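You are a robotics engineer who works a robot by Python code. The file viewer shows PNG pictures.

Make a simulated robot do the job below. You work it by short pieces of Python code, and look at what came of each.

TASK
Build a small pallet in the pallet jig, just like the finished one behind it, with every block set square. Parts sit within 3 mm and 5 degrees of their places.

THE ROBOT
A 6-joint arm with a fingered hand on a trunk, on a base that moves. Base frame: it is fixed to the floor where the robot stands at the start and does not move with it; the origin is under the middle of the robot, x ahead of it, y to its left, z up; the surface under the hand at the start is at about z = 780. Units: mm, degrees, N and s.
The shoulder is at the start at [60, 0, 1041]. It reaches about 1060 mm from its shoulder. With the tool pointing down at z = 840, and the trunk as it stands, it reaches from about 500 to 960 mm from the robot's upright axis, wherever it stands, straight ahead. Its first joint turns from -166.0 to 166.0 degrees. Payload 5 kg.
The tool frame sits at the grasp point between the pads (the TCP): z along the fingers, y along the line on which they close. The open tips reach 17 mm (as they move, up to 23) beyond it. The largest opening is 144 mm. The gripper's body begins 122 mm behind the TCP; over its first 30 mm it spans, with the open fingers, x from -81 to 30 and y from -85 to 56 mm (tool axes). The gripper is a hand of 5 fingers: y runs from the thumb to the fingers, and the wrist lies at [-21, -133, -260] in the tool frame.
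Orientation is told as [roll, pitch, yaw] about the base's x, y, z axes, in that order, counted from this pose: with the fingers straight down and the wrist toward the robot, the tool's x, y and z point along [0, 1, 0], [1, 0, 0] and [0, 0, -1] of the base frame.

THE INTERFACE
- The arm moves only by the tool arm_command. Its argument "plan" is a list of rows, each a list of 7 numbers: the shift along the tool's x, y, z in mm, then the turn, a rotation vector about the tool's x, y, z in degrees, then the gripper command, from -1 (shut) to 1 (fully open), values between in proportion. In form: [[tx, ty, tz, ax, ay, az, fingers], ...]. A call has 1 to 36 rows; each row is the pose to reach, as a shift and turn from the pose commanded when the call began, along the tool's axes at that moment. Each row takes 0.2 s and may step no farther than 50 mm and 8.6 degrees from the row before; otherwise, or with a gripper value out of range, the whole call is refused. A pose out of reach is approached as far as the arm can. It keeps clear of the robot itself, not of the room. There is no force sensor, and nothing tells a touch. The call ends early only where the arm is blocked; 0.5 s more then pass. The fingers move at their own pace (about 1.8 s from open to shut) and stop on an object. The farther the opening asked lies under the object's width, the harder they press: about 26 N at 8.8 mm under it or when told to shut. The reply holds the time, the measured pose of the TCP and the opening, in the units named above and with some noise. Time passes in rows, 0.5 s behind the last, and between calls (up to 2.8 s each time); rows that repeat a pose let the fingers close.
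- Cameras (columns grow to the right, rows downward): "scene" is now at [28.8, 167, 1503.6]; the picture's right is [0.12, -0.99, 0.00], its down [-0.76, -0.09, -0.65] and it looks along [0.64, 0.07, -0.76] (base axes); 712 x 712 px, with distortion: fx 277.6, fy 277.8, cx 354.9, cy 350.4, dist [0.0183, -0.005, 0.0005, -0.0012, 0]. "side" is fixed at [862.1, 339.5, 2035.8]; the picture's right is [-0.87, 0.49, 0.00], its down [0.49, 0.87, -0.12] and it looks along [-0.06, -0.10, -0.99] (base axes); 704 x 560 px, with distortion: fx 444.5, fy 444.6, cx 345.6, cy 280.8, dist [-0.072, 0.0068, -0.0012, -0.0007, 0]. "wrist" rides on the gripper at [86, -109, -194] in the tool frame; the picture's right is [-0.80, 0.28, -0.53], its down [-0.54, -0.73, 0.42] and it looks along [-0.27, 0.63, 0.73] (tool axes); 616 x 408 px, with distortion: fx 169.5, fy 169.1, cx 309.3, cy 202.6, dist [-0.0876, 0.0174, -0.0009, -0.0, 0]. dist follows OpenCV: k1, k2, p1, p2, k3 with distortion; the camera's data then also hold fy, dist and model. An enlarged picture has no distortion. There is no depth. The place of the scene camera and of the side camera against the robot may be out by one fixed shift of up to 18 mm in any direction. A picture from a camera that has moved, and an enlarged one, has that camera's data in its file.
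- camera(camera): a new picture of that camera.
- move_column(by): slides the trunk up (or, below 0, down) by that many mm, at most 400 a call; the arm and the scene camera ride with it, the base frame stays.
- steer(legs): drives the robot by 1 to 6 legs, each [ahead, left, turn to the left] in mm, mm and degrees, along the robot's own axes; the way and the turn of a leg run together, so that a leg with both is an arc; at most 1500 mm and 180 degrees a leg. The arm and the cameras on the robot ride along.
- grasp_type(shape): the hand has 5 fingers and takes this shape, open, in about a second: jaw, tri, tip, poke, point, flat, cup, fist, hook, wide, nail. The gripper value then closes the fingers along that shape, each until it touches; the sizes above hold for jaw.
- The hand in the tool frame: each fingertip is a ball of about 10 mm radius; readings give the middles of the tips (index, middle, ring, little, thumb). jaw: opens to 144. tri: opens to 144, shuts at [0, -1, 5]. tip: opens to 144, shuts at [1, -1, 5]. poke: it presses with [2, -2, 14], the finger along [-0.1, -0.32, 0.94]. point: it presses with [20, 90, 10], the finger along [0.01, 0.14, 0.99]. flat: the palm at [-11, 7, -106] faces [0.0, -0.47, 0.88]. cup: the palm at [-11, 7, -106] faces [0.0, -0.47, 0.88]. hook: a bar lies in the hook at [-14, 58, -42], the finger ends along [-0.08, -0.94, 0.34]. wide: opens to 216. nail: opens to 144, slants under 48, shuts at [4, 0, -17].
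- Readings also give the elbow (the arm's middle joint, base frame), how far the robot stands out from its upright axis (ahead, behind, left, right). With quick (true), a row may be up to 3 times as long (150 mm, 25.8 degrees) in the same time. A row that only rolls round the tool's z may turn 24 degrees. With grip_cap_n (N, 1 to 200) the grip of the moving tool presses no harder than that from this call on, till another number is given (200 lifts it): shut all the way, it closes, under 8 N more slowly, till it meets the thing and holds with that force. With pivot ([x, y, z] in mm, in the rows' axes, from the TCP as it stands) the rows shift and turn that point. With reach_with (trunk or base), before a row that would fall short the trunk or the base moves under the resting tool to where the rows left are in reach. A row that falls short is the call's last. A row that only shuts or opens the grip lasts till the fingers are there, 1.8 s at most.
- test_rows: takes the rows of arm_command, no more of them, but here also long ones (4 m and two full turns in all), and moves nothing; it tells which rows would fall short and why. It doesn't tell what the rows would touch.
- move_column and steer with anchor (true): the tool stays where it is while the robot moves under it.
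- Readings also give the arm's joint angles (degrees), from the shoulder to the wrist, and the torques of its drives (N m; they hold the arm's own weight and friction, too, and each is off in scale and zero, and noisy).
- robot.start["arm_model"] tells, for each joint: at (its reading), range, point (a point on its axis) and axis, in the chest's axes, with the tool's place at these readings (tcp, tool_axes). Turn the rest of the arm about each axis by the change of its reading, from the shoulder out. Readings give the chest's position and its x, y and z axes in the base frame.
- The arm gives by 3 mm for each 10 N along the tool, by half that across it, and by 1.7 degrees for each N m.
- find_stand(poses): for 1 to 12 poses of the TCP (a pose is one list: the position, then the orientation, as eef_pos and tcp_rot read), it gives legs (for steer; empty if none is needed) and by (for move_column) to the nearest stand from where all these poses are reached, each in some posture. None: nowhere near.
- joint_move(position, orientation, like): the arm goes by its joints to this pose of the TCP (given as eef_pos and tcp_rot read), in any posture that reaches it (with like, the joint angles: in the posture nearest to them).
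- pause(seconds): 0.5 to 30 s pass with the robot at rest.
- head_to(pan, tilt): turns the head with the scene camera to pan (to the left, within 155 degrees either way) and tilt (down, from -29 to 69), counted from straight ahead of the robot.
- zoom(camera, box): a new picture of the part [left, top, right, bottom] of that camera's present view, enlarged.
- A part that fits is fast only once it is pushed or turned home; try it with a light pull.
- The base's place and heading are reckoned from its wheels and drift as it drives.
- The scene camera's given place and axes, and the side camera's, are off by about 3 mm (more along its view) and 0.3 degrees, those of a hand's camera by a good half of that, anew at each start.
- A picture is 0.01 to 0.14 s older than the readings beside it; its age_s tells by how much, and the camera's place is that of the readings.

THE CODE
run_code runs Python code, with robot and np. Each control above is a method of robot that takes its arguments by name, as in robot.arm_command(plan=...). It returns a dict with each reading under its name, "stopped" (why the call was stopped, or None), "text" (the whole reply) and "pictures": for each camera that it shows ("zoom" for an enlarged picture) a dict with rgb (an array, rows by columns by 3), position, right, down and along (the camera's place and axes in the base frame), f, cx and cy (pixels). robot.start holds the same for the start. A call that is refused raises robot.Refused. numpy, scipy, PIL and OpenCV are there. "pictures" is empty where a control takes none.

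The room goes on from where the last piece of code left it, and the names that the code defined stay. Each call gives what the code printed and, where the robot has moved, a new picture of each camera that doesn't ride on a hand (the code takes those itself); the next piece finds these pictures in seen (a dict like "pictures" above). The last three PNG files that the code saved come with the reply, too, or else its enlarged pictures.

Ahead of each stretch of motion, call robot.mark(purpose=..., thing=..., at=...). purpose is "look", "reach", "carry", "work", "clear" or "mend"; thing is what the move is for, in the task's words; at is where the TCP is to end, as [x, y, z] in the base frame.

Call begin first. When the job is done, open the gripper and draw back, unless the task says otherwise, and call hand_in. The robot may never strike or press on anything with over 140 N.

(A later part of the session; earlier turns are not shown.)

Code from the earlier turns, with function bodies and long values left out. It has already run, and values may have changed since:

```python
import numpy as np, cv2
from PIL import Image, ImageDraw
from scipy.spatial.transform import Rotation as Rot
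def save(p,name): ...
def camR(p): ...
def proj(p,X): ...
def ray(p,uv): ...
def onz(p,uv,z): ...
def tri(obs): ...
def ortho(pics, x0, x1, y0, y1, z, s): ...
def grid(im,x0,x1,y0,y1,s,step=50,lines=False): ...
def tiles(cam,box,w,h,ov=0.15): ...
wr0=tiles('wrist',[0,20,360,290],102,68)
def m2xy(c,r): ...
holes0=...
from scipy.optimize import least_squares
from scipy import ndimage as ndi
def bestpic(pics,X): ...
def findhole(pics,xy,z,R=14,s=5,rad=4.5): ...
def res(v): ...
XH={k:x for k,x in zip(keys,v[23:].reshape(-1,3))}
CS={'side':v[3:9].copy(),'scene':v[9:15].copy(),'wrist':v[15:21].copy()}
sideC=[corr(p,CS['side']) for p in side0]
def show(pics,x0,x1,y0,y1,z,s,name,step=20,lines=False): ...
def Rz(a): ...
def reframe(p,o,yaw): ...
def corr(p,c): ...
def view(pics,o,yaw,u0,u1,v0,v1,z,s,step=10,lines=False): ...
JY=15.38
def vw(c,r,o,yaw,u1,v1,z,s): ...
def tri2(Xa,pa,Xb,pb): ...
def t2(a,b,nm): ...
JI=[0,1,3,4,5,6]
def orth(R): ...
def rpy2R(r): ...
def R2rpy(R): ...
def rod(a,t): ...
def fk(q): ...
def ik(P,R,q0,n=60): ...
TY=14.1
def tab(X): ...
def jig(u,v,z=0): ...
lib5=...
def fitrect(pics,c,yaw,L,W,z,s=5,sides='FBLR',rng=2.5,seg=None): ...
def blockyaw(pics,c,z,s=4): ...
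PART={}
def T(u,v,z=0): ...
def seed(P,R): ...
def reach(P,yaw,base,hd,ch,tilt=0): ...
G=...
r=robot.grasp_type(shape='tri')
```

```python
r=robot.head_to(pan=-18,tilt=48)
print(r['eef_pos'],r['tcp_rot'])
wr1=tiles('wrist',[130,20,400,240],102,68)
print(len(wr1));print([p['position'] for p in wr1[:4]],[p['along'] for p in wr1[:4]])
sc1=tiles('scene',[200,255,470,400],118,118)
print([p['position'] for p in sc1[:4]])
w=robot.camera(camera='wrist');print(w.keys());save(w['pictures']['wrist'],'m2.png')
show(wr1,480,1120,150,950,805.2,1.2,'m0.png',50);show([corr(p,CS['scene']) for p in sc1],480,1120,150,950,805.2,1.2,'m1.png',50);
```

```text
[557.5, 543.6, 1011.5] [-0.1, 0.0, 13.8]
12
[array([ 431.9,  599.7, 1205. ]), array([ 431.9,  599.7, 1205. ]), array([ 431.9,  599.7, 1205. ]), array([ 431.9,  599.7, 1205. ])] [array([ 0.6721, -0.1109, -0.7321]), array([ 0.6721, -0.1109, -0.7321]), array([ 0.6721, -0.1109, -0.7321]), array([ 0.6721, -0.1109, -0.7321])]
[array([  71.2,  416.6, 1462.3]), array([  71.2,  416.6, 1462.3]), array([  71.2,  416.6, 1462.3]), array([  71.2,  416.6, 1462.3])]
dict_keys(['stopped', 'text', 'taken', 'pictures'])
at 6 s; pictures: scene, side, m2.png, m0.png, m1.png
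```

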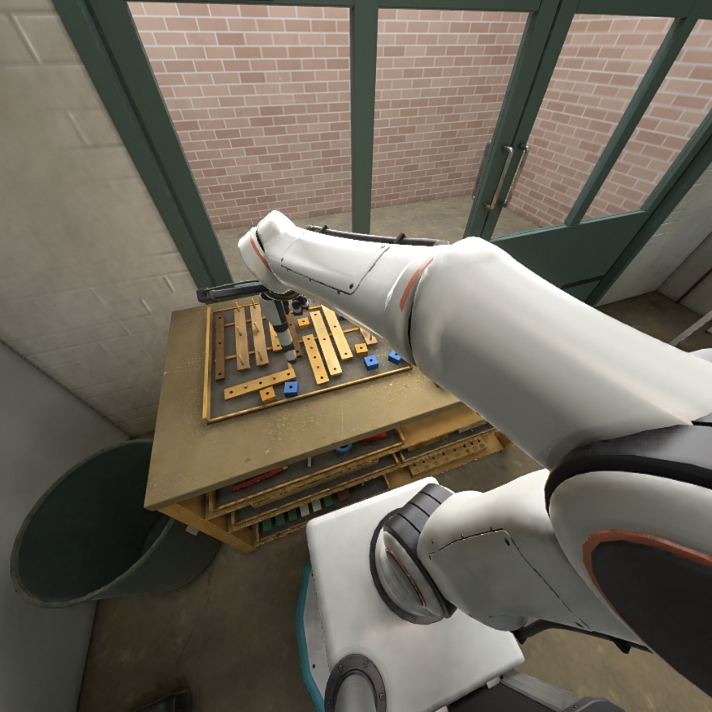

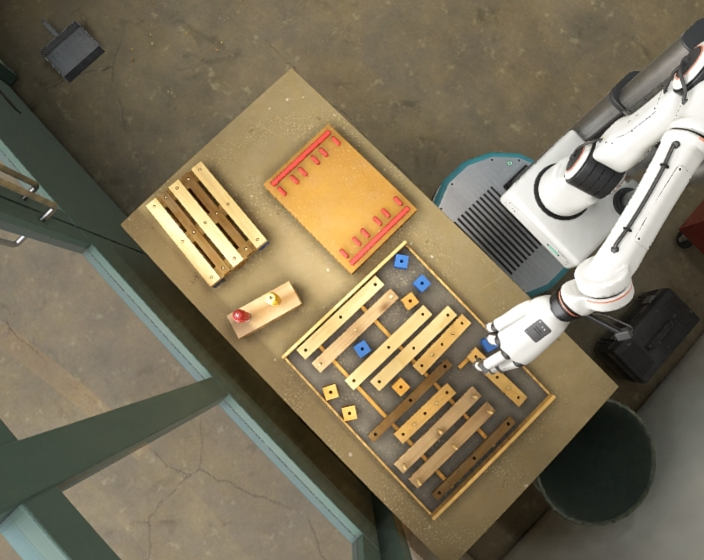

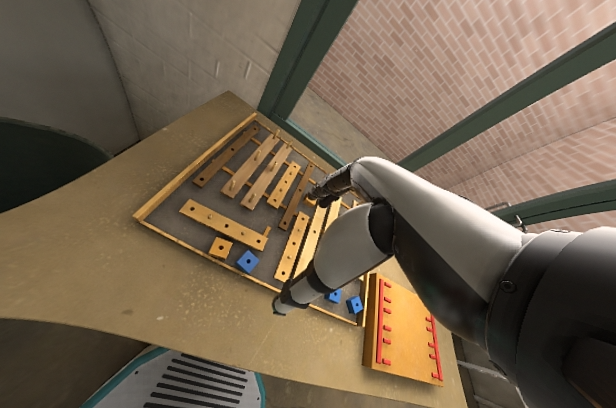

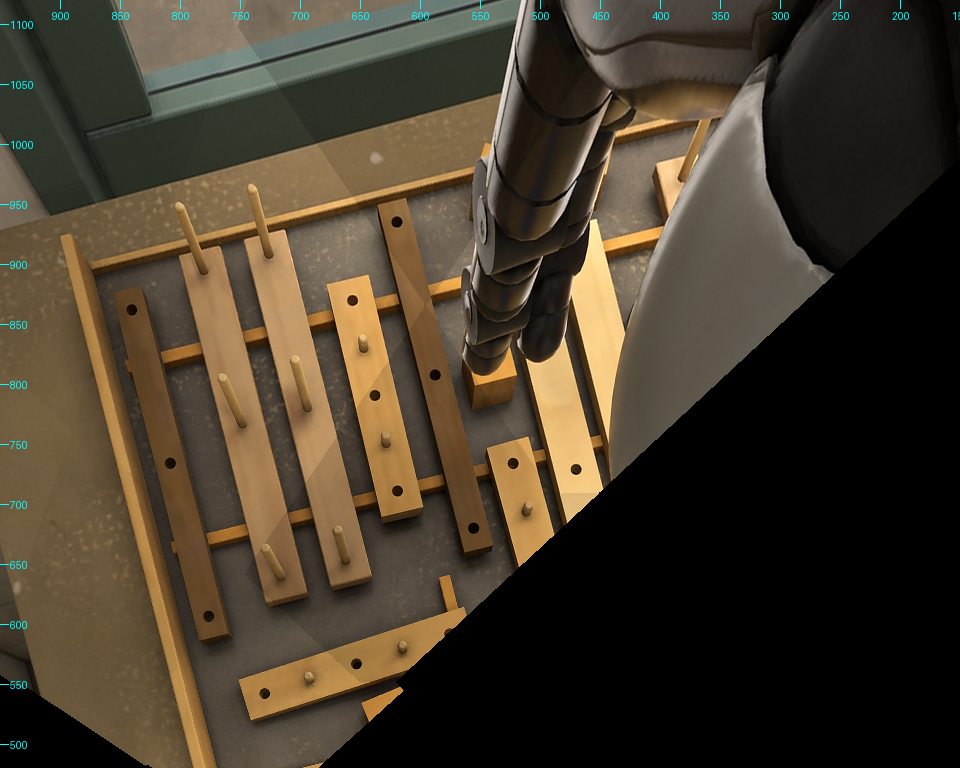

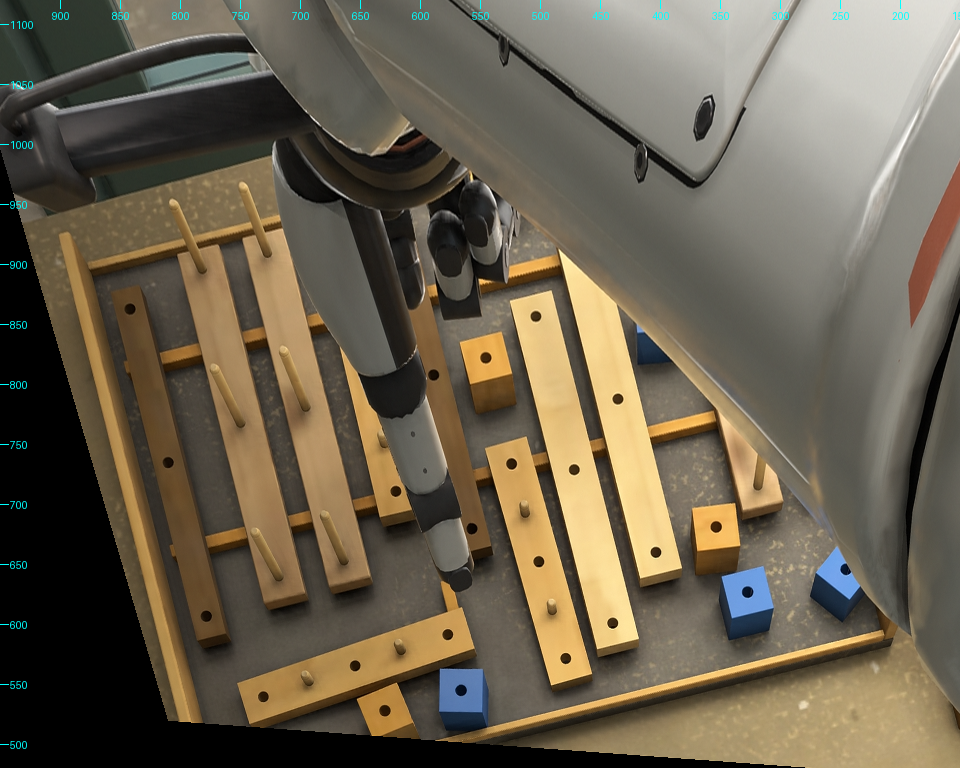

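```python
lib6=r'''
def pnp(pics,LM,pri=(2.0,0.3),verbose=True,c0=None):
    obs=[]
    for k,X in LM.items():
        h=findhole(pics if c0 is None else [corr(p,c0) for p in pics],X[:2],X[2],R=11)
        if h and h['rms']<0.2 and 4.2<h['r']<5.0 and h['score']>0.4:
            p=h['p'] if c0 is None else corr(h['p'],-np.asarray(c0))
            obs.append((k,X,p,h['uv']))
    def rf(c): return np.concatenate([c[:3]/pri[0],c[3:]/pri[1]]+[(proj(corr(p,c),X)-uv)/0.3 for k,X,p,uv in obs])
    f=least_squares(rf,np.zeros(6) if c0 is None else c0,loss='soft_l1')
    if verbose:print('pnp n',len(obs),f.x.round(2),'rms px',(0.3*np.std(f.fun[6:])).round(2))
    return f.x
'''
open('lib6.py','w').write(lib6);exec(lib6)
wr1+=tiles('wrist',[180,200,390,320],102,68)
cw=pnp(wr1,XH);cs=pnp(sc1,XH,pri=(10,0.5))
print(CS)
print(wr0[0]['position'],wr1[0]['position'])
for nm,p,rr in(('start',wr0[0],robot.start),('now',wr1[0],r)):
    R=rpy2R(rr['tcp_rot']);print(nm,R.T@(p['position']-rr['eef_pos']),(camR(p)@R).round(4))
```

```text
pnp n 20 [-2.03 -0.42  0.3   0.03 -0.05  0.  ] rms px 0.14
numpy/_core/_methods.py:222: RuntimeWarning: Degrees of freedom <= 0 for slice
  ret = _var(a, axis=axis, dtype=dtype, out=out, ddof=ddof,
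numpy/_core/_methods.py:180: RuntimeWarning: invalid value encountered in divide
  arrmean = um.true_divide(arrmean, div, out=arrmean,
numpy/_core/_methods.py:214: RuntimeWarning: invalid value encountered in scalar divide
  ret = ret.dtype.type(ret / rcount)
pnp n 0 [0. 0. 0. 0. 0. 0.] rms px nan
{'side': array([ 9.05179464e+00, -9.04180898e-01, -3.79609750e+00,  1.39140234e-01,
        6.21343414e-03,  6.03682651e-02]), 'scene': array([ 7.22414008, -1.43583863, -0.6611311 ,  0.1497978 , -0.16956696,
        0.0361105 ]), 'wrist': array([-0.14015081,  0.02532659,  0.04659442, -0.0687436 ,  0.02977868,
       -0.11552312])}
[ 421.8  222.3 1250.3] [ 431.9  599.7 1205. ]
start [  86.11276936 -107.35045856 -194.2       ] [[-0.7957  0.2861 -0.5338]
 [-0.5443 -0.7242  0.4233]
 [-0.2655  0.6274  0.732 ]]
now [  84.10258573 -108.59273859 -193.64708157] [[-0.7961  0.2852 -0.5337]
 [-0.5432 -0.7256  0.4225]
 [-0.2667  0.6262  0.7326]]
at 6 s; pictures: 100_zoom.png, 101_zoom.png, 102_zoom.png
```

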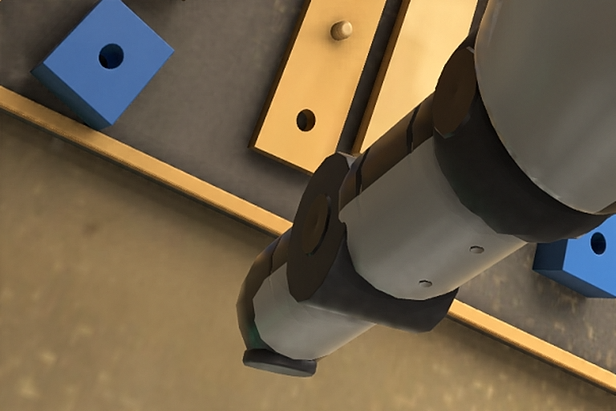

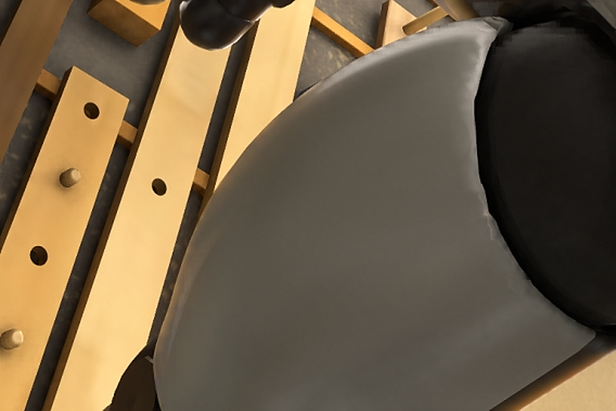

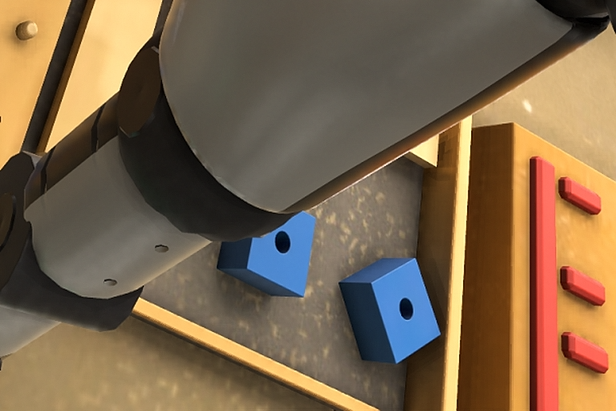

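```python
lib7=r'''
from scipy.interpolate import CubicSpline, PchipInterpolator
from scipy.spatial.transform import Slerp
CAMT=np.array([86.,-109.,-194.]); CAMR=orth(np.array([[-0.7959,0.2856,-0.5338],[-0.5437,-0.7249,0.4229],[-0.2661,0.6268,0.7323]]))
OFF=np.array([-2.0,-0.4,0.3])   # world = reported + OFF
WMAX=142.2
ST={'g':1.0}
def g_of(w): return float(np.clip(2*w/WMAX-1,-1,1))
def pose_from_cam(p):
    R=camR(p).T@CAMR
    return np.asarray(p['position'])-R@CAMT,R
def sync():
    p=robot.camera(camera='wrist')['pictures']['wrist'];P,R=pose_from_cam(p)
    ST['P']=P+OFF;ST['R']=R;ST['wrist']=p;return ST['P'],R2rpy(R)
def asR(o):
    if np.isscalar(o):return rpy2R([0,0,o])
    o=np.asarray(o,float);return rpy2R(o) if o.shape==(3,) else o
def rows_for(poses):
    P0,R0_=ST['P'],ST['R']
    return [[*map(float,R0_.T@(P-P0)),*map(float,Rot.from_matrix(R0_.T@R).as_rotvec(degrees=True)),float(g)] for P,R,g in poses]
def path(way,vmax=46,wmax=8.0,acc=14,vend=4,blend=25,start=None):
    """way: list of (P, ori, g[, vmax]); rounded polyline, eased. g may be None (keep)."""
    P0,Rs,g0=start or (ST['P'],ST['R'],ST['g'])
    Ps=[np.array(P0,float)];RR=[Rs];gs=[g0];vs=[]
    for w in way:
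        Ps.append(np.array(w[0],float));RR.append(RR[-1] if w[1] is None else asR(w[1]));gs.append(gs[-1] if w[2] is None else w[2]);vs.append(w[3] if len(w)>3 else vmax)
    k=vmax/wmax;D=[];V=[]
    for i in range(len(way)):
        rv=Rot.from_matrix(RR[i+1]@RR[i].T).as_rotvec();L=max(np.linalg.norm(Ps[i+1]-Ps[i]),k*np.degrees(np.linalg.norm(rv)),0.5);n=max(2,int(np.ceil(L*2)))
        for t in np.arange(0 if i==0 else 1,n+1)/n:
            e=R2rpy(Rot.from_rotvec(rv*t).as_matrix()@RR[i]);D.append([*(Ps[i]+(Ps[i+1]-Ps[i])*t),*e,gs[i]+(gs[i+1]-gs[i])*t]);V.append(vs[i])
    D=np.array(D);D[:,5]=np.degrees(np.unwrap(np.radians(D[:,5])));V=np.array(V,float)
    if blend>0:
        n=len(D);cs=np.vstack([np.zeros(7),np.cumsum(D,0)]);i=np.arange(n);h=np.minimum(np.minimum(i,n-1-i)//2,int(blend*2))
        D=(cs[i+h+1]-cs[i-h])/(2*h+1)[:,None]
    ds=np.maximum(np.linalg.norm(np.diff(D[:,:3],axis=0),axis=1),k*np.linalg.norm(np.diff(D[:,3:6],axis=0),axis=1))+1e-6
    V[0]=min(V[0],6);V[-1]=min(V[-1],vend)
    for i in range(1,len(V)):V[i]=min(V[i],np.sqrt(V[i-1]**2+2*acc*ds[i-1]))
    for i in range(len(V)-2,-1,-1):V[i]=min(V[i],np.sqrt(V[i+1]**2+2*acc*0.7*ds[i]))
    t=np.concatenate([[0],np.cumsum(ds/((V[1:]+V[:-1])/2))]);n=int(np.ceil(t[-1]));tt=np.arange(1,n+1)/n*t[-1]
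    S=np.stack([np.interp(tt,t,D[:,j]) for j in range(7)],1)
    return [(s[:3],rpy2R(s[3:6]),s[6]) for s in S]
def check(poses,verbose=True):
    r=ST['r'];C=np.array(r['chest position']);Rb=orth(np.array(r['chest axes']).T);q=np.array(r['joint angles'])[JI];msv=999;mdq=0;me=0
    for P,R,g in poses:
        q2,e,sv=ik(Rb.T@(P-OFF-C),Rb.T@R,q);msv=min(msv,sv);mdq=max(mdq,np.abs(q2-q).max());me=max(me,e);q=q2
    if verbose:print('rows',len(poses),'min sv %.0f max dq %.1f err %.1f'%(msv,mdq,me),'q',q.round(0))
    return me<0.5
def run(poses,quiet=False,**kw):
    out=None
    for i in range(0,len(poses),36):
        ch=poses[i:i+36];out=robot.arm_command(plan=rows_for(ch),**kw)
        ST['P'],ST['R'],ST['g']=np.array(ch[-1][0],float),ch[-1][1],ch[-1][2];ST['r']=out
        if out['stopped']:print('STOPPED',out['stopped']);print(out['text']);sync();break
    if not quiet:rep()
    return out
def rep():
    r=ST['r'];p=robot.camera(camera='wrist')['pictures']['wrist'];ST['wrist']=p;P,R=pose_from_cam(p);P=P+OFF
    print('t',r['time_s'],'P',P.round(1),'rpy',R2rpy(R).round(2),'| err',(P-ST['P']).round(1),Rot.from_matrix(R@ST['R'].T).as_rotvec(degrees=True).round(2),'| w',r['gripper_width'],[r['fingertips'][i] for i in(0,1,4)])
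    return P,R
'''
open('lib7.py','w').write(lib7);exec(lib7)
ST['r']=r;print(sync())
tg=T(895,540,885)
ps=path([(tg+[-20,-10,40],104.1,g_of(43)),(tg,None,None)],blend=25)
check(ps);print(robot.test_rows(plan=rows_for(ps))['text'])
robot.mark(purpose='reach',thing='bottom board',at=list(map(float,T(895,540,810))))
out=run(ps);print(out['text'])
save(ST['wrist'],'m0.png')
```

```text
(array([ 556.20883001,  541.30712461, 1011.40336293]), array([-0.1048282 ,  0.02855912, 13.75107912]))
rows 16 min sv 47 max dq 15.2 err 0.0 q [ -12.   58.   39.    9.   93. -112.]
every row is in reach
fingertips at the last pose, as now bent (base frame): [[706.0, 819.0, 881.0], [730.0, 826.0, 880.0], [774.0, 742.0, 964.0], [791.0, 744.0, 974.0], [758.0, 662.0, 883.0]]
t 10.4 P [736.1 741.9 885.2] rpy [9.000e-02 2.000e-01 1.039e+02] | err [-0.4  0.2  0.2] [-0.22  0.04 -0.2 ] | w 42.6 [[12.2, 31.1, 5.5], [-13.0, 31.6, 5.7], [0.1, -33.4, 5.1]]
time_s: 10.4
eef_pos: [737.8, 743.5, 885.4]
tcp_rot: [0.0, 0.2, 104.0]
gripper_width: 42.6
shape: tri
fingertips: [[12.2, 31.1, 5.5], [-13.0, 31.6, 5.7], [-34.7, -9.9, -77.9], [-50.2, -12.0, -87.4], [0.1, -33.4, 5.1]]
joint angles: [-12.1, 56.5, 0.0, 40.5, 9.6, 92.2, -112.1]
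joint torques: [0.1, -39.83, 1.23, -15.93, 2.35, 0.91, 0.11]
elbow: [416.6, 439.6, 1162.3]
joints allow a turn about the tool's z of: [160.0, 0.0]
trunk travel left (down, up): [-405.0, 185.0]
robot x, y, heading: [77.0, 285.2, 13.8]
stands out: [841.0, 319.0, 373.0, 319.0]
chest position: [76.9, 285.5, 997.2]
chest axes: [[0.9712, 0.2384, -0.0018], [-0.2384, 0.9712, -0.001], [0.0015, 0.0014, 1.0]]
head pan, tilt: [-17.9, 48.0]
at 10 s; pictures: scene, side, m0.png
```

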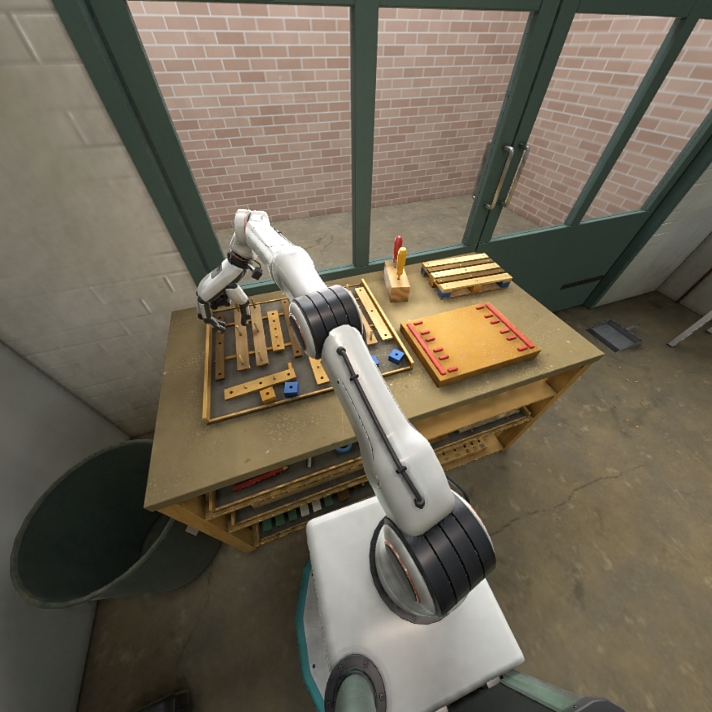

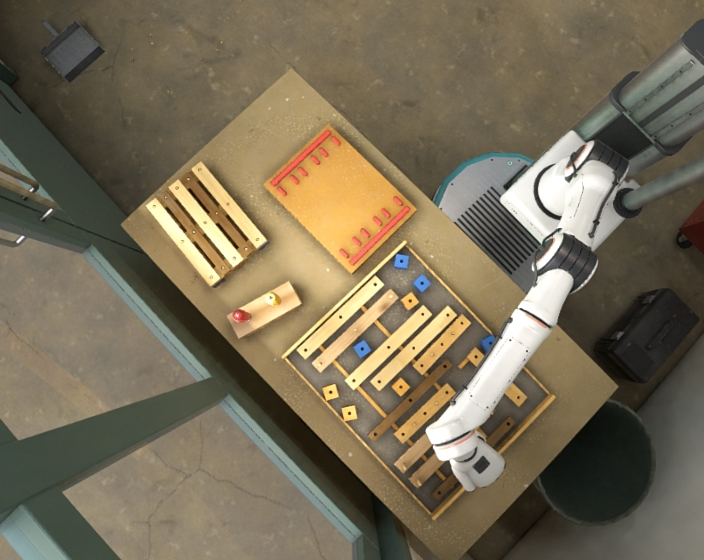

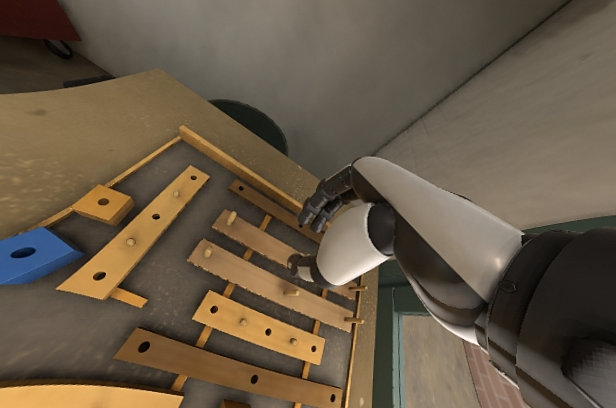

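```python
a=robot.zoom(camera='scene',box=[412,228,522,338])['pictures']['zoom'];save(a,'m0.png')
b=robot.zoom(camera='scene',box=[180,240,300,360])['pictures']['zoom'];save(b,'m1.png')
c=robot.zoom(camera='wrist',box=[215,170,405,300])['pictures']['zoom'];save(c,'m2.png')
```

```text
at 10 s; pictures: m0.png, m1.png, m2.png
```

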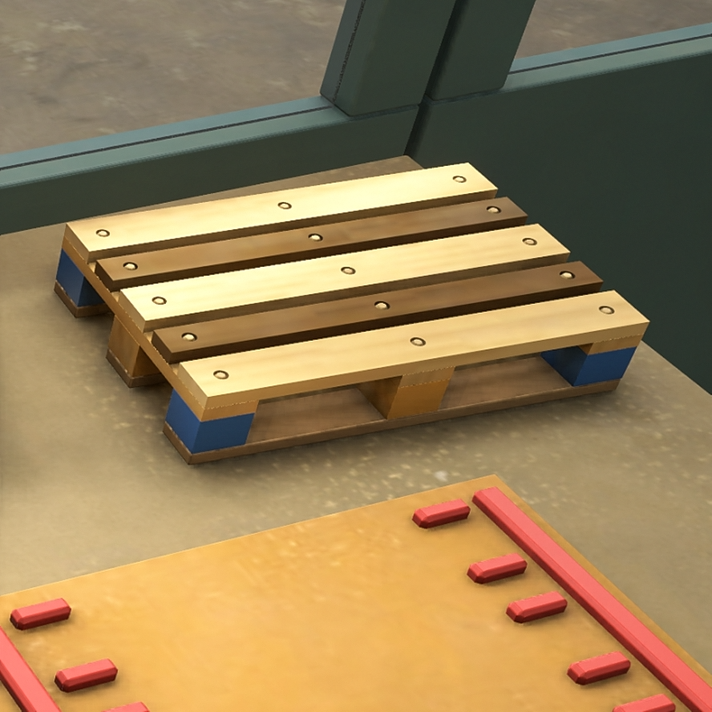

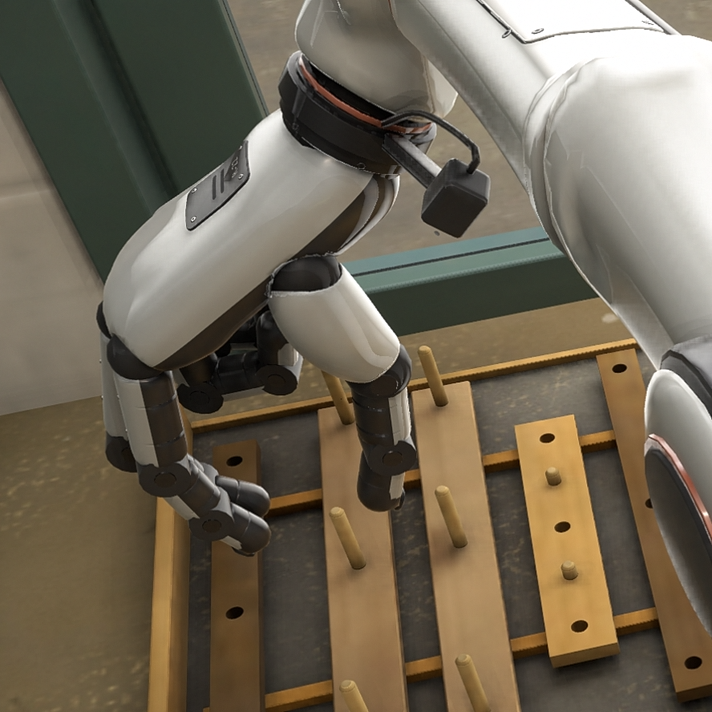

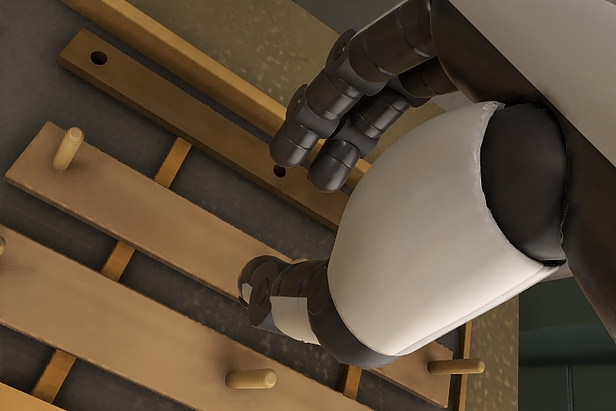

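```python
sc2=tiles('scene',[185,255,440,410],118,118)
cs=pnp(sc2,XH,pri=(10,0.5),c0=CS['scene']+np.array([-2,-0.4,0,0,0,0]))
wr2=tiles('wrist',[70,170,340,405],102,68)
cw2=pnp(wr2,XH,c0=np.array([-2,-0.4,0,0,0,0.]))
P,R=pose_from_cam(corr(wr2[0],cw2));print(P,R2rpy(R))
# side view of the fingers in the tool's y-z plane (x = 12)
def toolview(pics,P,R,x,y0,y1,z0,z1,s):
    c,r=np.meshgrid(np.arange(int((y1-y0)*s)),np.arange(int((z1-z0)*s)))
    X=P+np.stack([c*0+x,y1-c/s,z0+r/s],-1)@R.T
    out=np.zeros((*c.shape,3),np.uint8);best=np.zeros(c.shape)
    for p in pics:
        uv=proj(p,X).astype(np.float32);h,w=p['rgb'].shape[:2]
        m=np.minimum(np.minimum(uv[...,0],w-1-uv[...,0]),np.minimum(uv[...,1],h-1-uv[...,1]));k=m>best
        out[k]=cv2.remap(np.asarray(p['rgb']).astype(np.uint8),uv[...,0],uv[...,1],cv2.INTER_CUBIC)[k];best[k]=m[k]
    I=Image.fromarray((255*(out/255.)**0.6).astype(np.uint8));d=ImageDraw.Draw(I)
    for y in np.arange(np.ceil(y0/20)*20,y1,20):d.line([((y1-y)*s,0),((y1-y)*s,8)],fill='cyan');d.text(((y1-y)*s,10),str(int(y)),fill='cyan')
    for z in np.arange(np.ceil(z0/20)*20,z1,20):d.line([(0,(z-z0)*s),(8,(z-z0)*s)],fill='cyan');d.text((10,(z-z0)*s-4),str(int(z)),fill='cyan')
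    return I
def tips_on(p,P,R,tips,rad=(9.5,9.5,9.5,9.5,11.5)):
    I=Image.fromarray((255*(np.asarray(p['rgb'])/255.)**0.6).astype(np.uint8));d=ImageDraw.Draw(I)
    for i in(0,1,4):
        X=P+R@np.array(tips[i]);v=X-p['position'];v/=np.linalg.norm(v);a=np.cross(v,[0,0,1.]);a/=np.linalg.norm(a);b=np.cross(v,a)
        for t in np.linspace(0,2*np.pi,40):
            u=proj(p,X+rad[i]*(a*np.cos(t)+b*np.sin(t)));d.point(tuple(u),fill='lime');d.point((u[0]+1,u[1]),fill='lime')
    return I
toolview([corr(p,cs) for p in sc2],P,R,12,-70,110,-110,30,6).save('m0.png')
b=robot.zoom(camera='scene',box=[200,295,260,345])['pictures']['zoom'];tips_on(corr(b,cs),P,R,ST['r']['fingertips']).save('m1.png')
c=robot.zoom(camera='wrist',box=[260,200,365,290])['pictures']['zoom'];tips_on(corr(c,cw2),P,R,ST['r']['fingertips']).save('m2.png')
```

```text
pnp n 18 [ 6.25 -4.   -0.43  0.09 -0.18  0.18] rms px 0.15
pnp n 10 [-4.11  1.75  0.63  0.07 -0.07  0.05] rms px 0.33
[734.08993826 744.3764657  885.74486382] [4.40079524e-03 1.45143664e-01 1.03944289e+02]
at 10 s; pictures: m0.png, m1.png, m2.png
```

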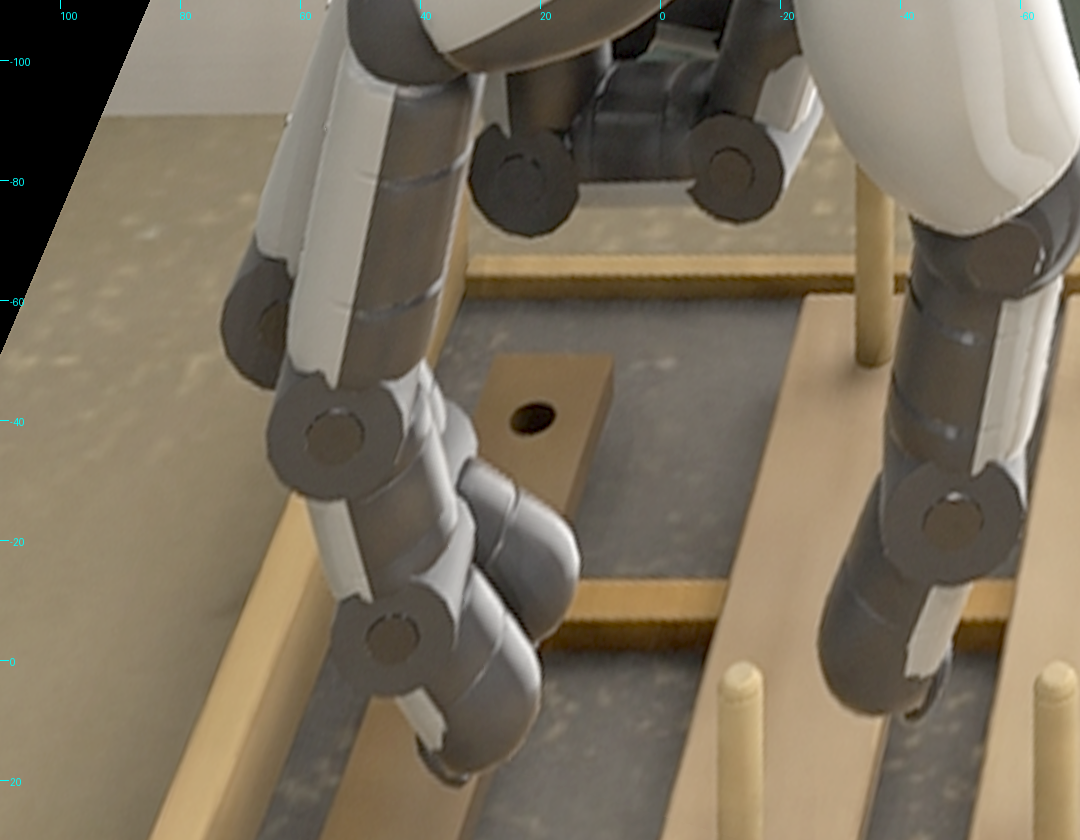

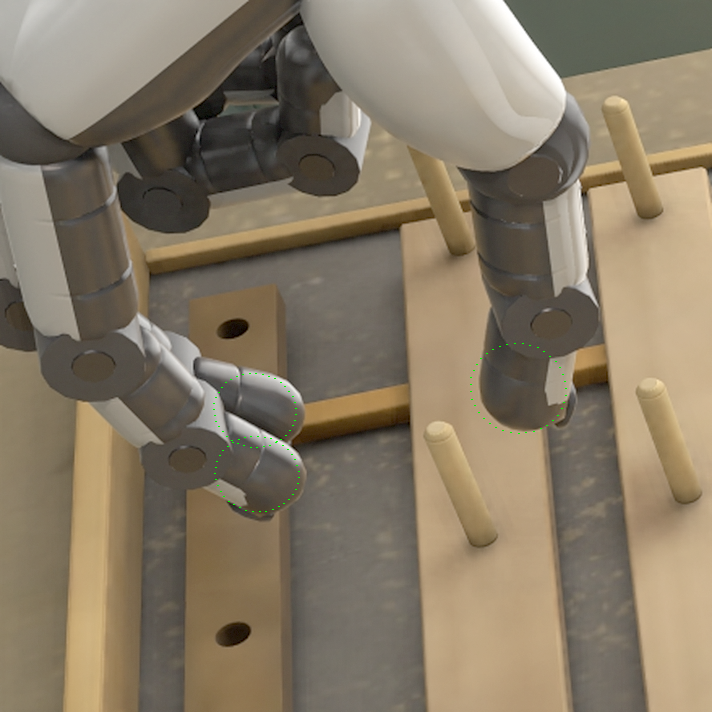

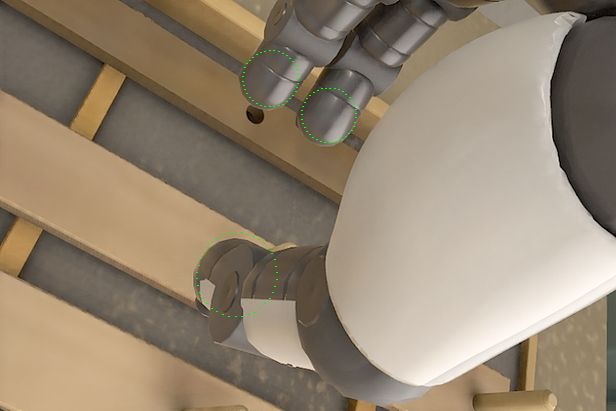

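```python
OFF=np.array([-3.9,0.9,0.6]);print(sync())
def hold(n,g=None): return [(ST['P'],ST['R'],ST['g'] if g is None else g)]*n
def last(ps): return ps[-1]
ps=path([(T(895,542.5,870),104.1,g_of(39.3)),(T(895,542.5,817.5),None,None,25)],blend=5,vend=5)
ps+=path([(T(895,551.5,817.3),None,None,5)],start=ps[-1],blend=0,vend=3)
ps+=path([(T(895,547.6,813.5),None,None,4),(T(895,547.4,807.6),None,None,4)],start=ps[-1],blend=1,vend=3)
check(ps)
out=run(ps)
def look(cam,X,size,name=None,c=None):
    p=robot.camera(camera=cam)['pictures'][cam];p=corr(p,c) if c is not None else p
    u=proj(p,X);h,w=p['rgb'].shape[:2];d=np.linalg.norm(np.array(X)-p['position'])
    a=size/2*p['f']/np.dot(np.array(X)-p['position'],p['along']);b=a*h/w
    z=robot.zoom(camera=cam,box=[float(max(0,u[0]-a)),float(max(0,u[1]-b)),float(min(w,u[0]+a)),float(min(h,u[1]+b))])['pictures']['zoom']
    if c is not None:z=corr(z,c)
    if name:save(z,name)
    return z
CSC=cs.copy()
look('scene',T(895,547,815),200,'m0.png',CSC);look('wrist',T(895,547,805),170,'m1.png',np.r_[OFF,0,0,0]);
```

```text
(array([734.15364562, 743.23282791, 885.48080614]), array([9.38638357e-02, 1.99612807e-01, 1.03898694e+02]))
rows 10 min sv 50 max dq 2.3 err 0.0 q [ -13.   60.   45.   15.   84. -114.]
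t 12.9 P [735.9 749.7 808.5] rpy [-1.0000e-01 -5.1000e-01  1.0437e+02] | err [1.2 0.7 0.9] [0.51 0.03 0.27] | w 38.9 [[11.6, 30.4, 5.9], [-12.3, 28.0, 4.8], [-0.7, -31.4, 5.7]]
at 13 s; pictures: scene, side, m0.png, m1.png
```

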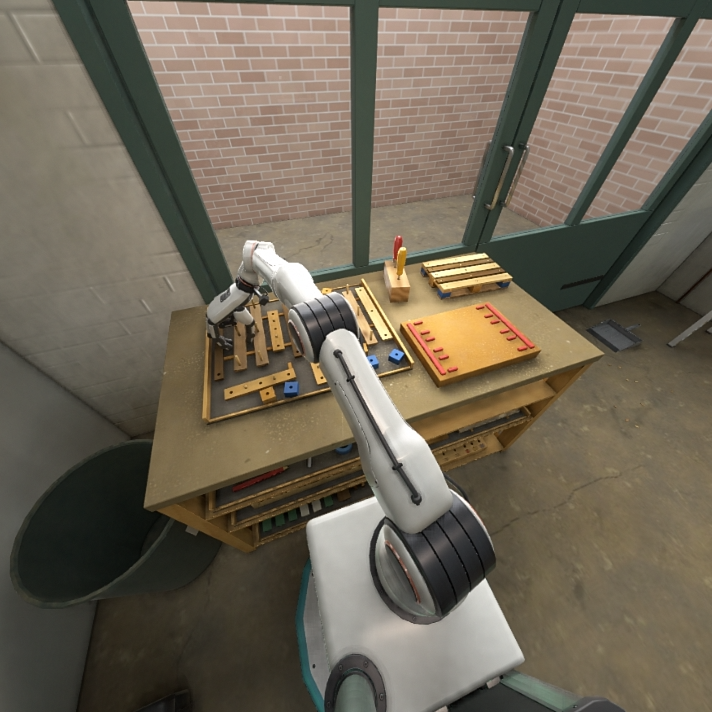

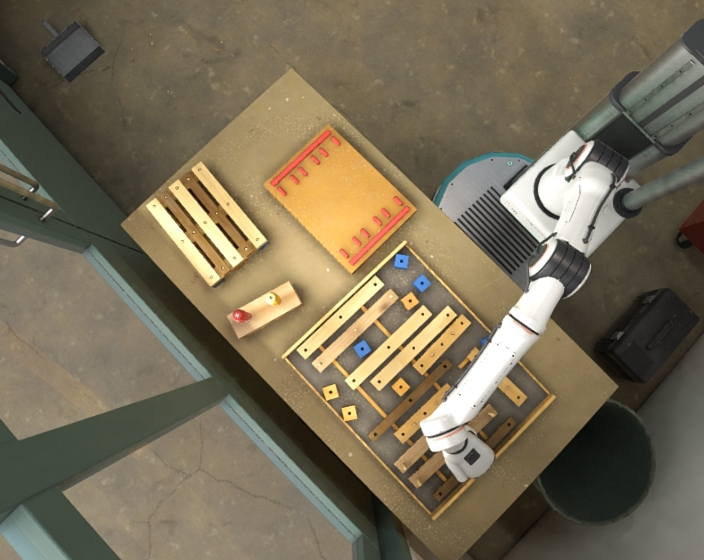

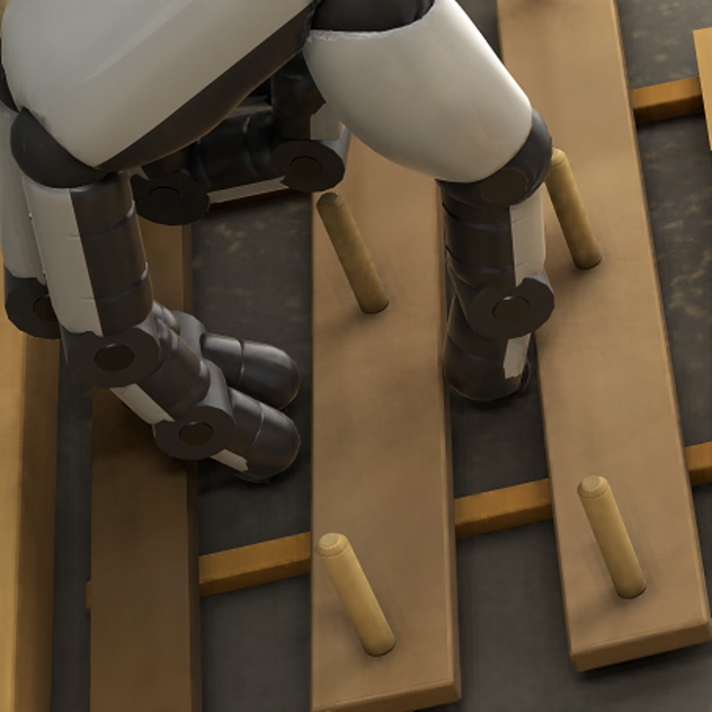

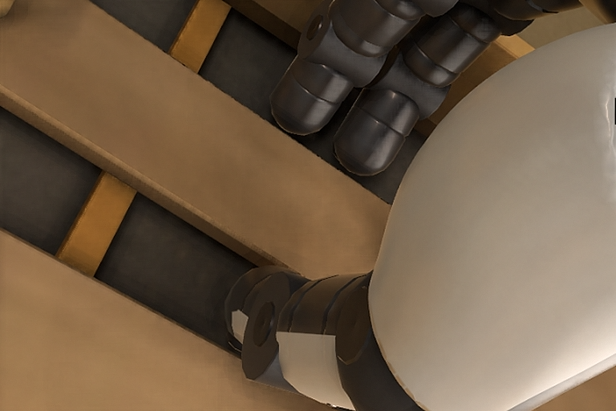

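```python
out=run(hold(2,g_of(30.5)))
print(out['joint torques'])
robot.mark(purpose='carry',thing='bottom board',at=list(map(float,jig(82,30,828))))
ps=path([(T(895,547,822),None,None,10),(T(870,547,875),None,None)],blend=5,vend=8)
check(ps);out=run(ps)
look('scene',ST['P']+[0,0,0],380,'m0.png',CSC);look('wrist',ST['P'],250,'m1.png',np.r_[OFF,0,0,0]);
```

```text
t 14.7 P [735.1 751.  808. ] rpy [ -0.16  -0.26 104.42] | err [0.4 2.  0.4] [ 0.29 -0.09  0.32] | w 34.7 [[12.3, 27.1, 5.3], [-12.2, 27.0, 4.9], [0.7, -25.9, 3.8]]
[-0.51, -40.68, 0.96, -15.82, 2.35, 1.03, 0.2]
rows 5 min sv 56 max dq 3.2 err 0.0 q [ -13.   51.   52.   13.   86. -113.]
t 16.2 P [711.5 743.2 876.2] rpy [ -0.18  -0.36 104.28] | err [0.9 0.7 1.2] [ 0.4  -0.09  0.18] | w 32.5 [[11.6, 26.7, 5.7], [-11.3, 26.2, 5.7], [0.7, -25.9, 3.8]]
at 16 s; pictures: scene, side, m0.png, m1.png
```

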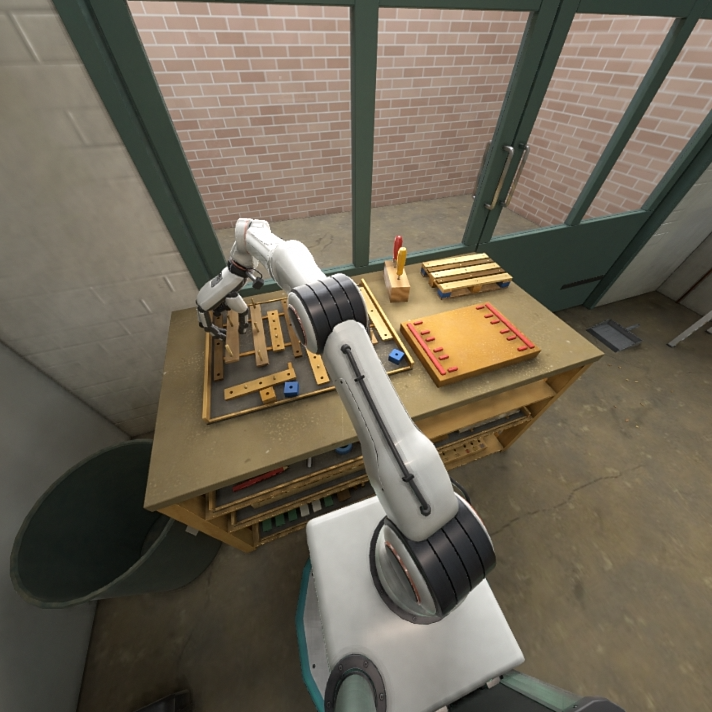

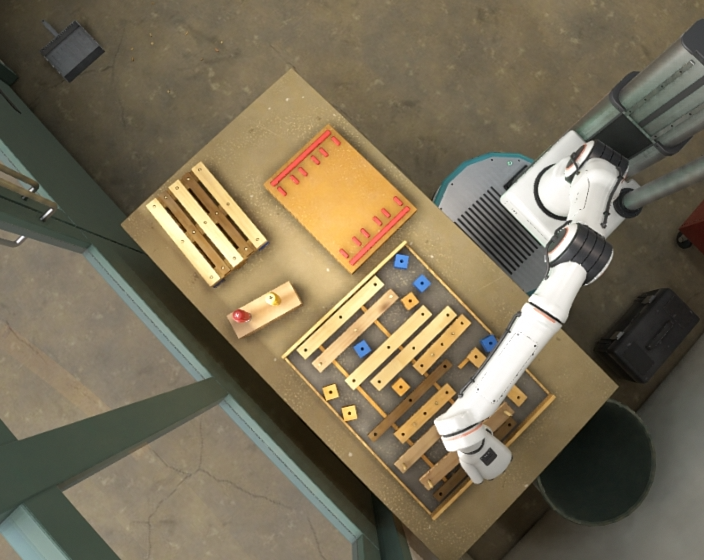

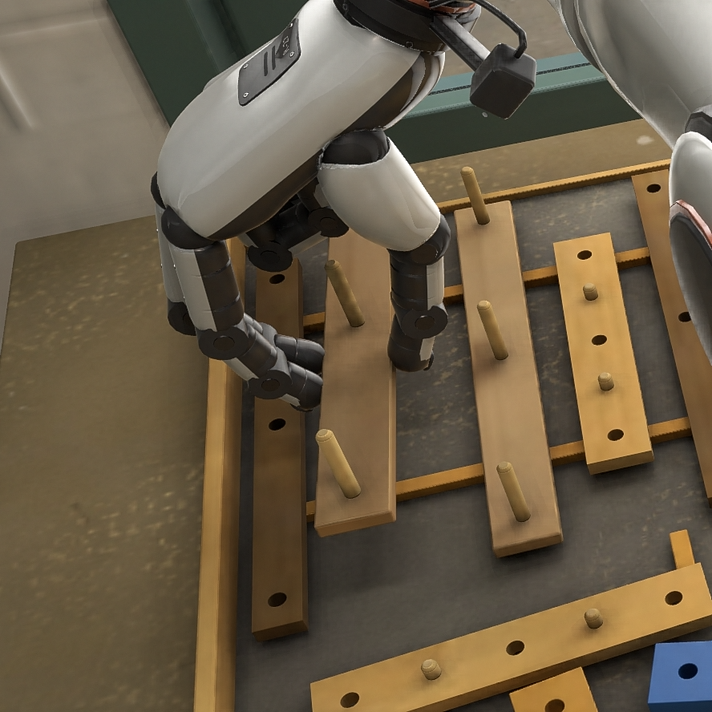

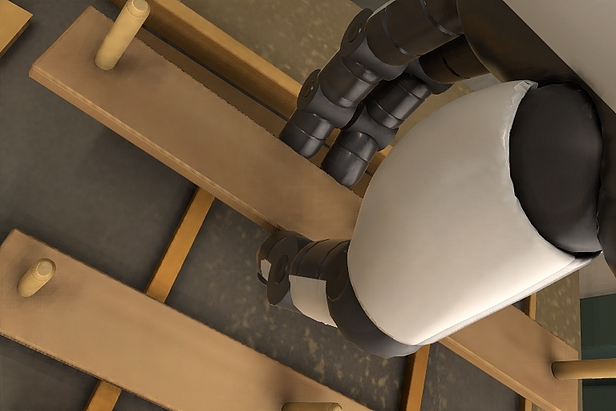

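```python
lib8=r'''
# part frame: origin in the middle of the top face, x along the length, z up
MOD={'B':dict(L=299.6,W=35.8,H=9,holes=[],pins=[-132,0,132],ph=42,hr=0),
     'L':dict(L=300,W=36,H=9,holes=[-132,0,132],pins=[],ph=0,hr=4.52),
     'D':dict(L=299.2,W=24.8,H=9,holes=[-132,0,132],pins=[],ph=0,hr=4.65),
     'C':dict(L=200,W=36,H=9,holes=[-82,0,82],pins=[-41,41],ph=9,hr=4.52),
     'N':dict(L=35.8,W=35.8,H=24,holes=[0],pins=[],ph=0,hr=4.68)}
MOD['K']=MOD['N']
def model_pts(m,cam):
    """cam: camera position in the part frame -> points, tangents, inner points, weights"""
    L,W,H=m['L']/2,m['W']/2,m['H'];out=[]
    cen=np.array([0,0,-H/2]);hs=np.array([L,W,H/2])
    for a in range(3):
        b,c=[i for i in range(3) if i!=a]
        for sb in(-1,1):
            for sc in(-1,1):
                vb=sb*(cam[b]-cen[b])>hs[b];vc=sc*(cam[c]-cen[c])>hs[c]
                if not(vb or vc):continue
                n=int(np.clip(2*hs[a]/(6 if hs[a]>50 else 2.5),2,50))
                for t in np.linspace(-hs[a]+2.5,hs[a]-2.5,n):
                    X=cen.copy();X[a]+=t;X[b]+=sb*hs[b];X[c]+=sc*hs[c];Tn=np.eye(3)[a];I=X.copy()
                    if vb and not(vc and c==2):I[c]-=sc*2
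                    else:I[b]-=sb*2
                    out.append((X,Tn,I,0.6 if(vb and vc) else 1.0))
    for h in m['holes']:
        for t in np.linspace(0,2*np.pi,20,endpoint=False):
            d=np.array([np.cos(t),np.sin(t),0]);out.append((np.array([h,0,0])+m['hr']*d,np.array([-d[1],d[0],0]),np.array([h,0,0])+(m['hr']+2)*d,1.5))
    for h in m['pins']:
        v=cam-np.array([h,0,0]);s=np.array([-v[1],v[0],0]);s/=np.linalg.norm(s)
        if np.hypot(v[0],v[1])/abs(v[2])*m['ph']>3:
          for z in np.arange(2,m['ph']-3,2.5):
            for sg in(-1,1):out.append((np.array([h,0,z])+4*sg*s,np.array([0,0,1.]),np.array([h,0,z])+2*sg*s,1.0))
    return [np.array(a) for a in zip(*out)]
def prep(p):
    if 'sm' not in p:
        a=np.log(np.asarray(p['rgb']).astype(np.float32)+25);p['sm']=cv2.GaussianBlur(a,(0,0),1.0)
    return p['sm']
def samp(im,uv):
    s=uv.shape[:-1];u=uv.reshape(-1,s[-1] if len(s)>1 else 1,2).astype(np.float32)
    return cv2.remap(im,u[...,0],u[...,1],cv2.INTER_LINEAR,borderMode=cv2.BORDER_REPLICATE).reshape(*s,3)
def fitpart(kind,P,R,pics,ranges=(4,3,2,1.2,0.8,0.6),free=(1,1,1,1,1,1),pri=(5,5),verbose=True,keep=None):
    m=MOD[kind];P=np.array(P,float);R=np.array(R);P00,R00=P.copy(),R.copy()
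    for rg in ranges:
        D=[]
        for p in pics:
            X,Tn,I,w=model_pts(m,R.T@(p['position']-P));h,wd=p['rgb'].shape[:2]
            u=proj(p,P+X@R.T);u2=proj(p,P+(X+0.5*Tn)@R.T);ui=proj(p,P+I@R.T)
            ok=(u[:,0]>8)&(u[:,0]<wd-8)&(u[:,1]>8)&(u[:,1]<h-8)&(((P+X@R.T-p['position'])@p['along'])>20)
            if keep is not None:ok&=keep(X,p)
            if ok.sum()<3:continue
            X,u,u2,ui,w=X[ok],u[ok],u2[ok],ui[ok],w[ok]
            t=u2-u;t/=np.linalg.norm(t,axis=1,keepdims=True)+1e-9;n=np.stack([-t[:,1],t[:,0]],1)
            sc=p['f']/((P+X@R.T-p['position'])@p['along']);sc=sc*np.linalg.norm(P+X@R.T-p['position'],axis=1)/((P+X@R.T-p['position'])@p['along'])
            ss=np.linspace(-1,1,61)[None]*np.maximum(rg*sc,2.0)[:,None];sm=prep(p)
            Q=u[:,None]+ss[...,None]*n[:,None]
            dv=sum(samp(sm,Q+0.7*n[:,None]+k*t[:,None])-samp(sm,Q-0.7*n[:,None]+k*t[:,None]) for k in(-2,0,2))/3
            g=np.linalg.norm(dv,axis=-1);gw=g*np.exp(-0.5*(np.linspace(-1,1,61)[None]/1.0)**2);i=gw.argmax(1);ar=np.arange(len(i));gm=g[ar,i]
            ww=np.clip(g-0.7*gm[:,None],0,None)*(np.abs(ss-ss[ar,i][:,None])<2.0);s0=(ww*ss).sum(1)/(ww.sum(1)+1e-9)
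            col=np.exp(samp(sm,ui+s0[:,None]*n))-25
            sat=(col[:,2]-col[:,0])/(col[:,2]+5) if kind=='K' else (col[:,0]-col[:,2])/(col[:,0]+5)
            good=(gm>0.03)&(i>1)&(i<59)&(sat>0.2)
            if good.sum()>2:D.append((p,X[good],n[good],(u+s0[:,None]*n)[good],sc[good],(w*np.clip(gm/0.12,0.3,1))[good]))
        fr=np.array(free,bool)
        def ap(q):
            v=np.zeros(6);v[fr]=q;return P+R@v[:3],R@Rot.from_rotvec(np.radians(v[3:])).as_matrix()
        def rf(q):
            P2,R2=ap(q)
            return np.concatenate([w*((proj(p,P2+X@R2.T)-e)*n).sum(1)/sc for p,X,n,e,sc,w in D]+[(P2-P00)/pri[0]*0.2,Rot.from_matrix(R00.T@R2).as_rotvec(degrees=True)/pri[1]*0.2])
        f=least_squares(rf,np.zeros(fr.sum()),loss='cauchy',f_scale=max(0.12,rg*0.15),diff_step=None);P,R=ap(f.x)
    e=np.abs(f.fun[:-6]);sd=0.3*np.sqrt(np.diag(np.linalg.inv(f.jac.T@f.jac+1e-9*np.eye(fr.sum()))))
    if verbose:print('fit',kind,'n',[len(d[1]) for d in D],'med %.2f in %.2f'%(np.median(e),(e<0.3).mean()),'sd',sd.round(2))
    return P,R
def draw(p,parts,gamma=0.75):
    I=Image.fromarray((255*(np.asarray(p['rgb'])/255.)**gamma).astype(np.uint8));d=ImageDraw.Draw(I)
    for kind,P,R in parts:
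        X=model_pts(MOD[kind],R.T@(p['position']-P))[0]
        for u in proj(p,P+X@R.T):d.ellipse([u[0]-.8,u[1]-.8,u[0]+.8,u[1]+.8],fill='lime')
    return I
def sheet(ims,name,cols=None):
    cols=cols or len(ims);w=max(i.size[0] for i in ims);h=max(i.size[1] for i in ims);rows=-(-len(ims)//cols)
    S=Image.new('RGB',(w*cols,h*rows))
    for k,i in enumerate(ims):S.paste(i,(k%cols*w,k//cols*h))
    S.save(name)
def eul(R): return Rot.from_matrix(R).as_euler('xyz',degrees=True)
'''
open('lib8.py','w').write(lib8);exec(lib8)
Pt,Rt=pose_from_cam(ST['wrist']);Pt=Pt+OFF
Pb=T(900,547,873);Rb=Rz(14.1)
CW=np.array([-4.11,1.75,0.63,0.07,-0.07,0.05])
pics=[look('scene',Pb+Rb@[a,0,15],200,None,CSC) for a in(-90,90)]+[look('side',Pb+Rb@[a,0,15],240,None,CS['side']) for a in(-70,70)]+[look('wrist',Pb+Rb@[a,0,10],150,None,CW) for a in(-100,110)]
P1,R1=fitpart('B',Pb,Rb,pics,ranges=(6,5,4,3,2,1.2,0.8,0.6),pri=(10,20))
print(P1,eul(R1),'in tool',Rt.T@(P1-Pt))
sheet([draw(p,[('B',P1,R1)]) for p in pics],'m0.png',3)
```

```text
fit B n [163, 67, 94, 88, 65, 71] med 0.13 in 0.74 sd [0.08 0.08 0.12 0.18 0.04 0.03]
[740.87950494 748.49153033 873.0176517 ] [-0.70842235  1.57242202 12.08961567] in tool [-29.81332002  -2.13705522   3.23588787]
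at 16 s; pictures: none, as the robot has not moved
```

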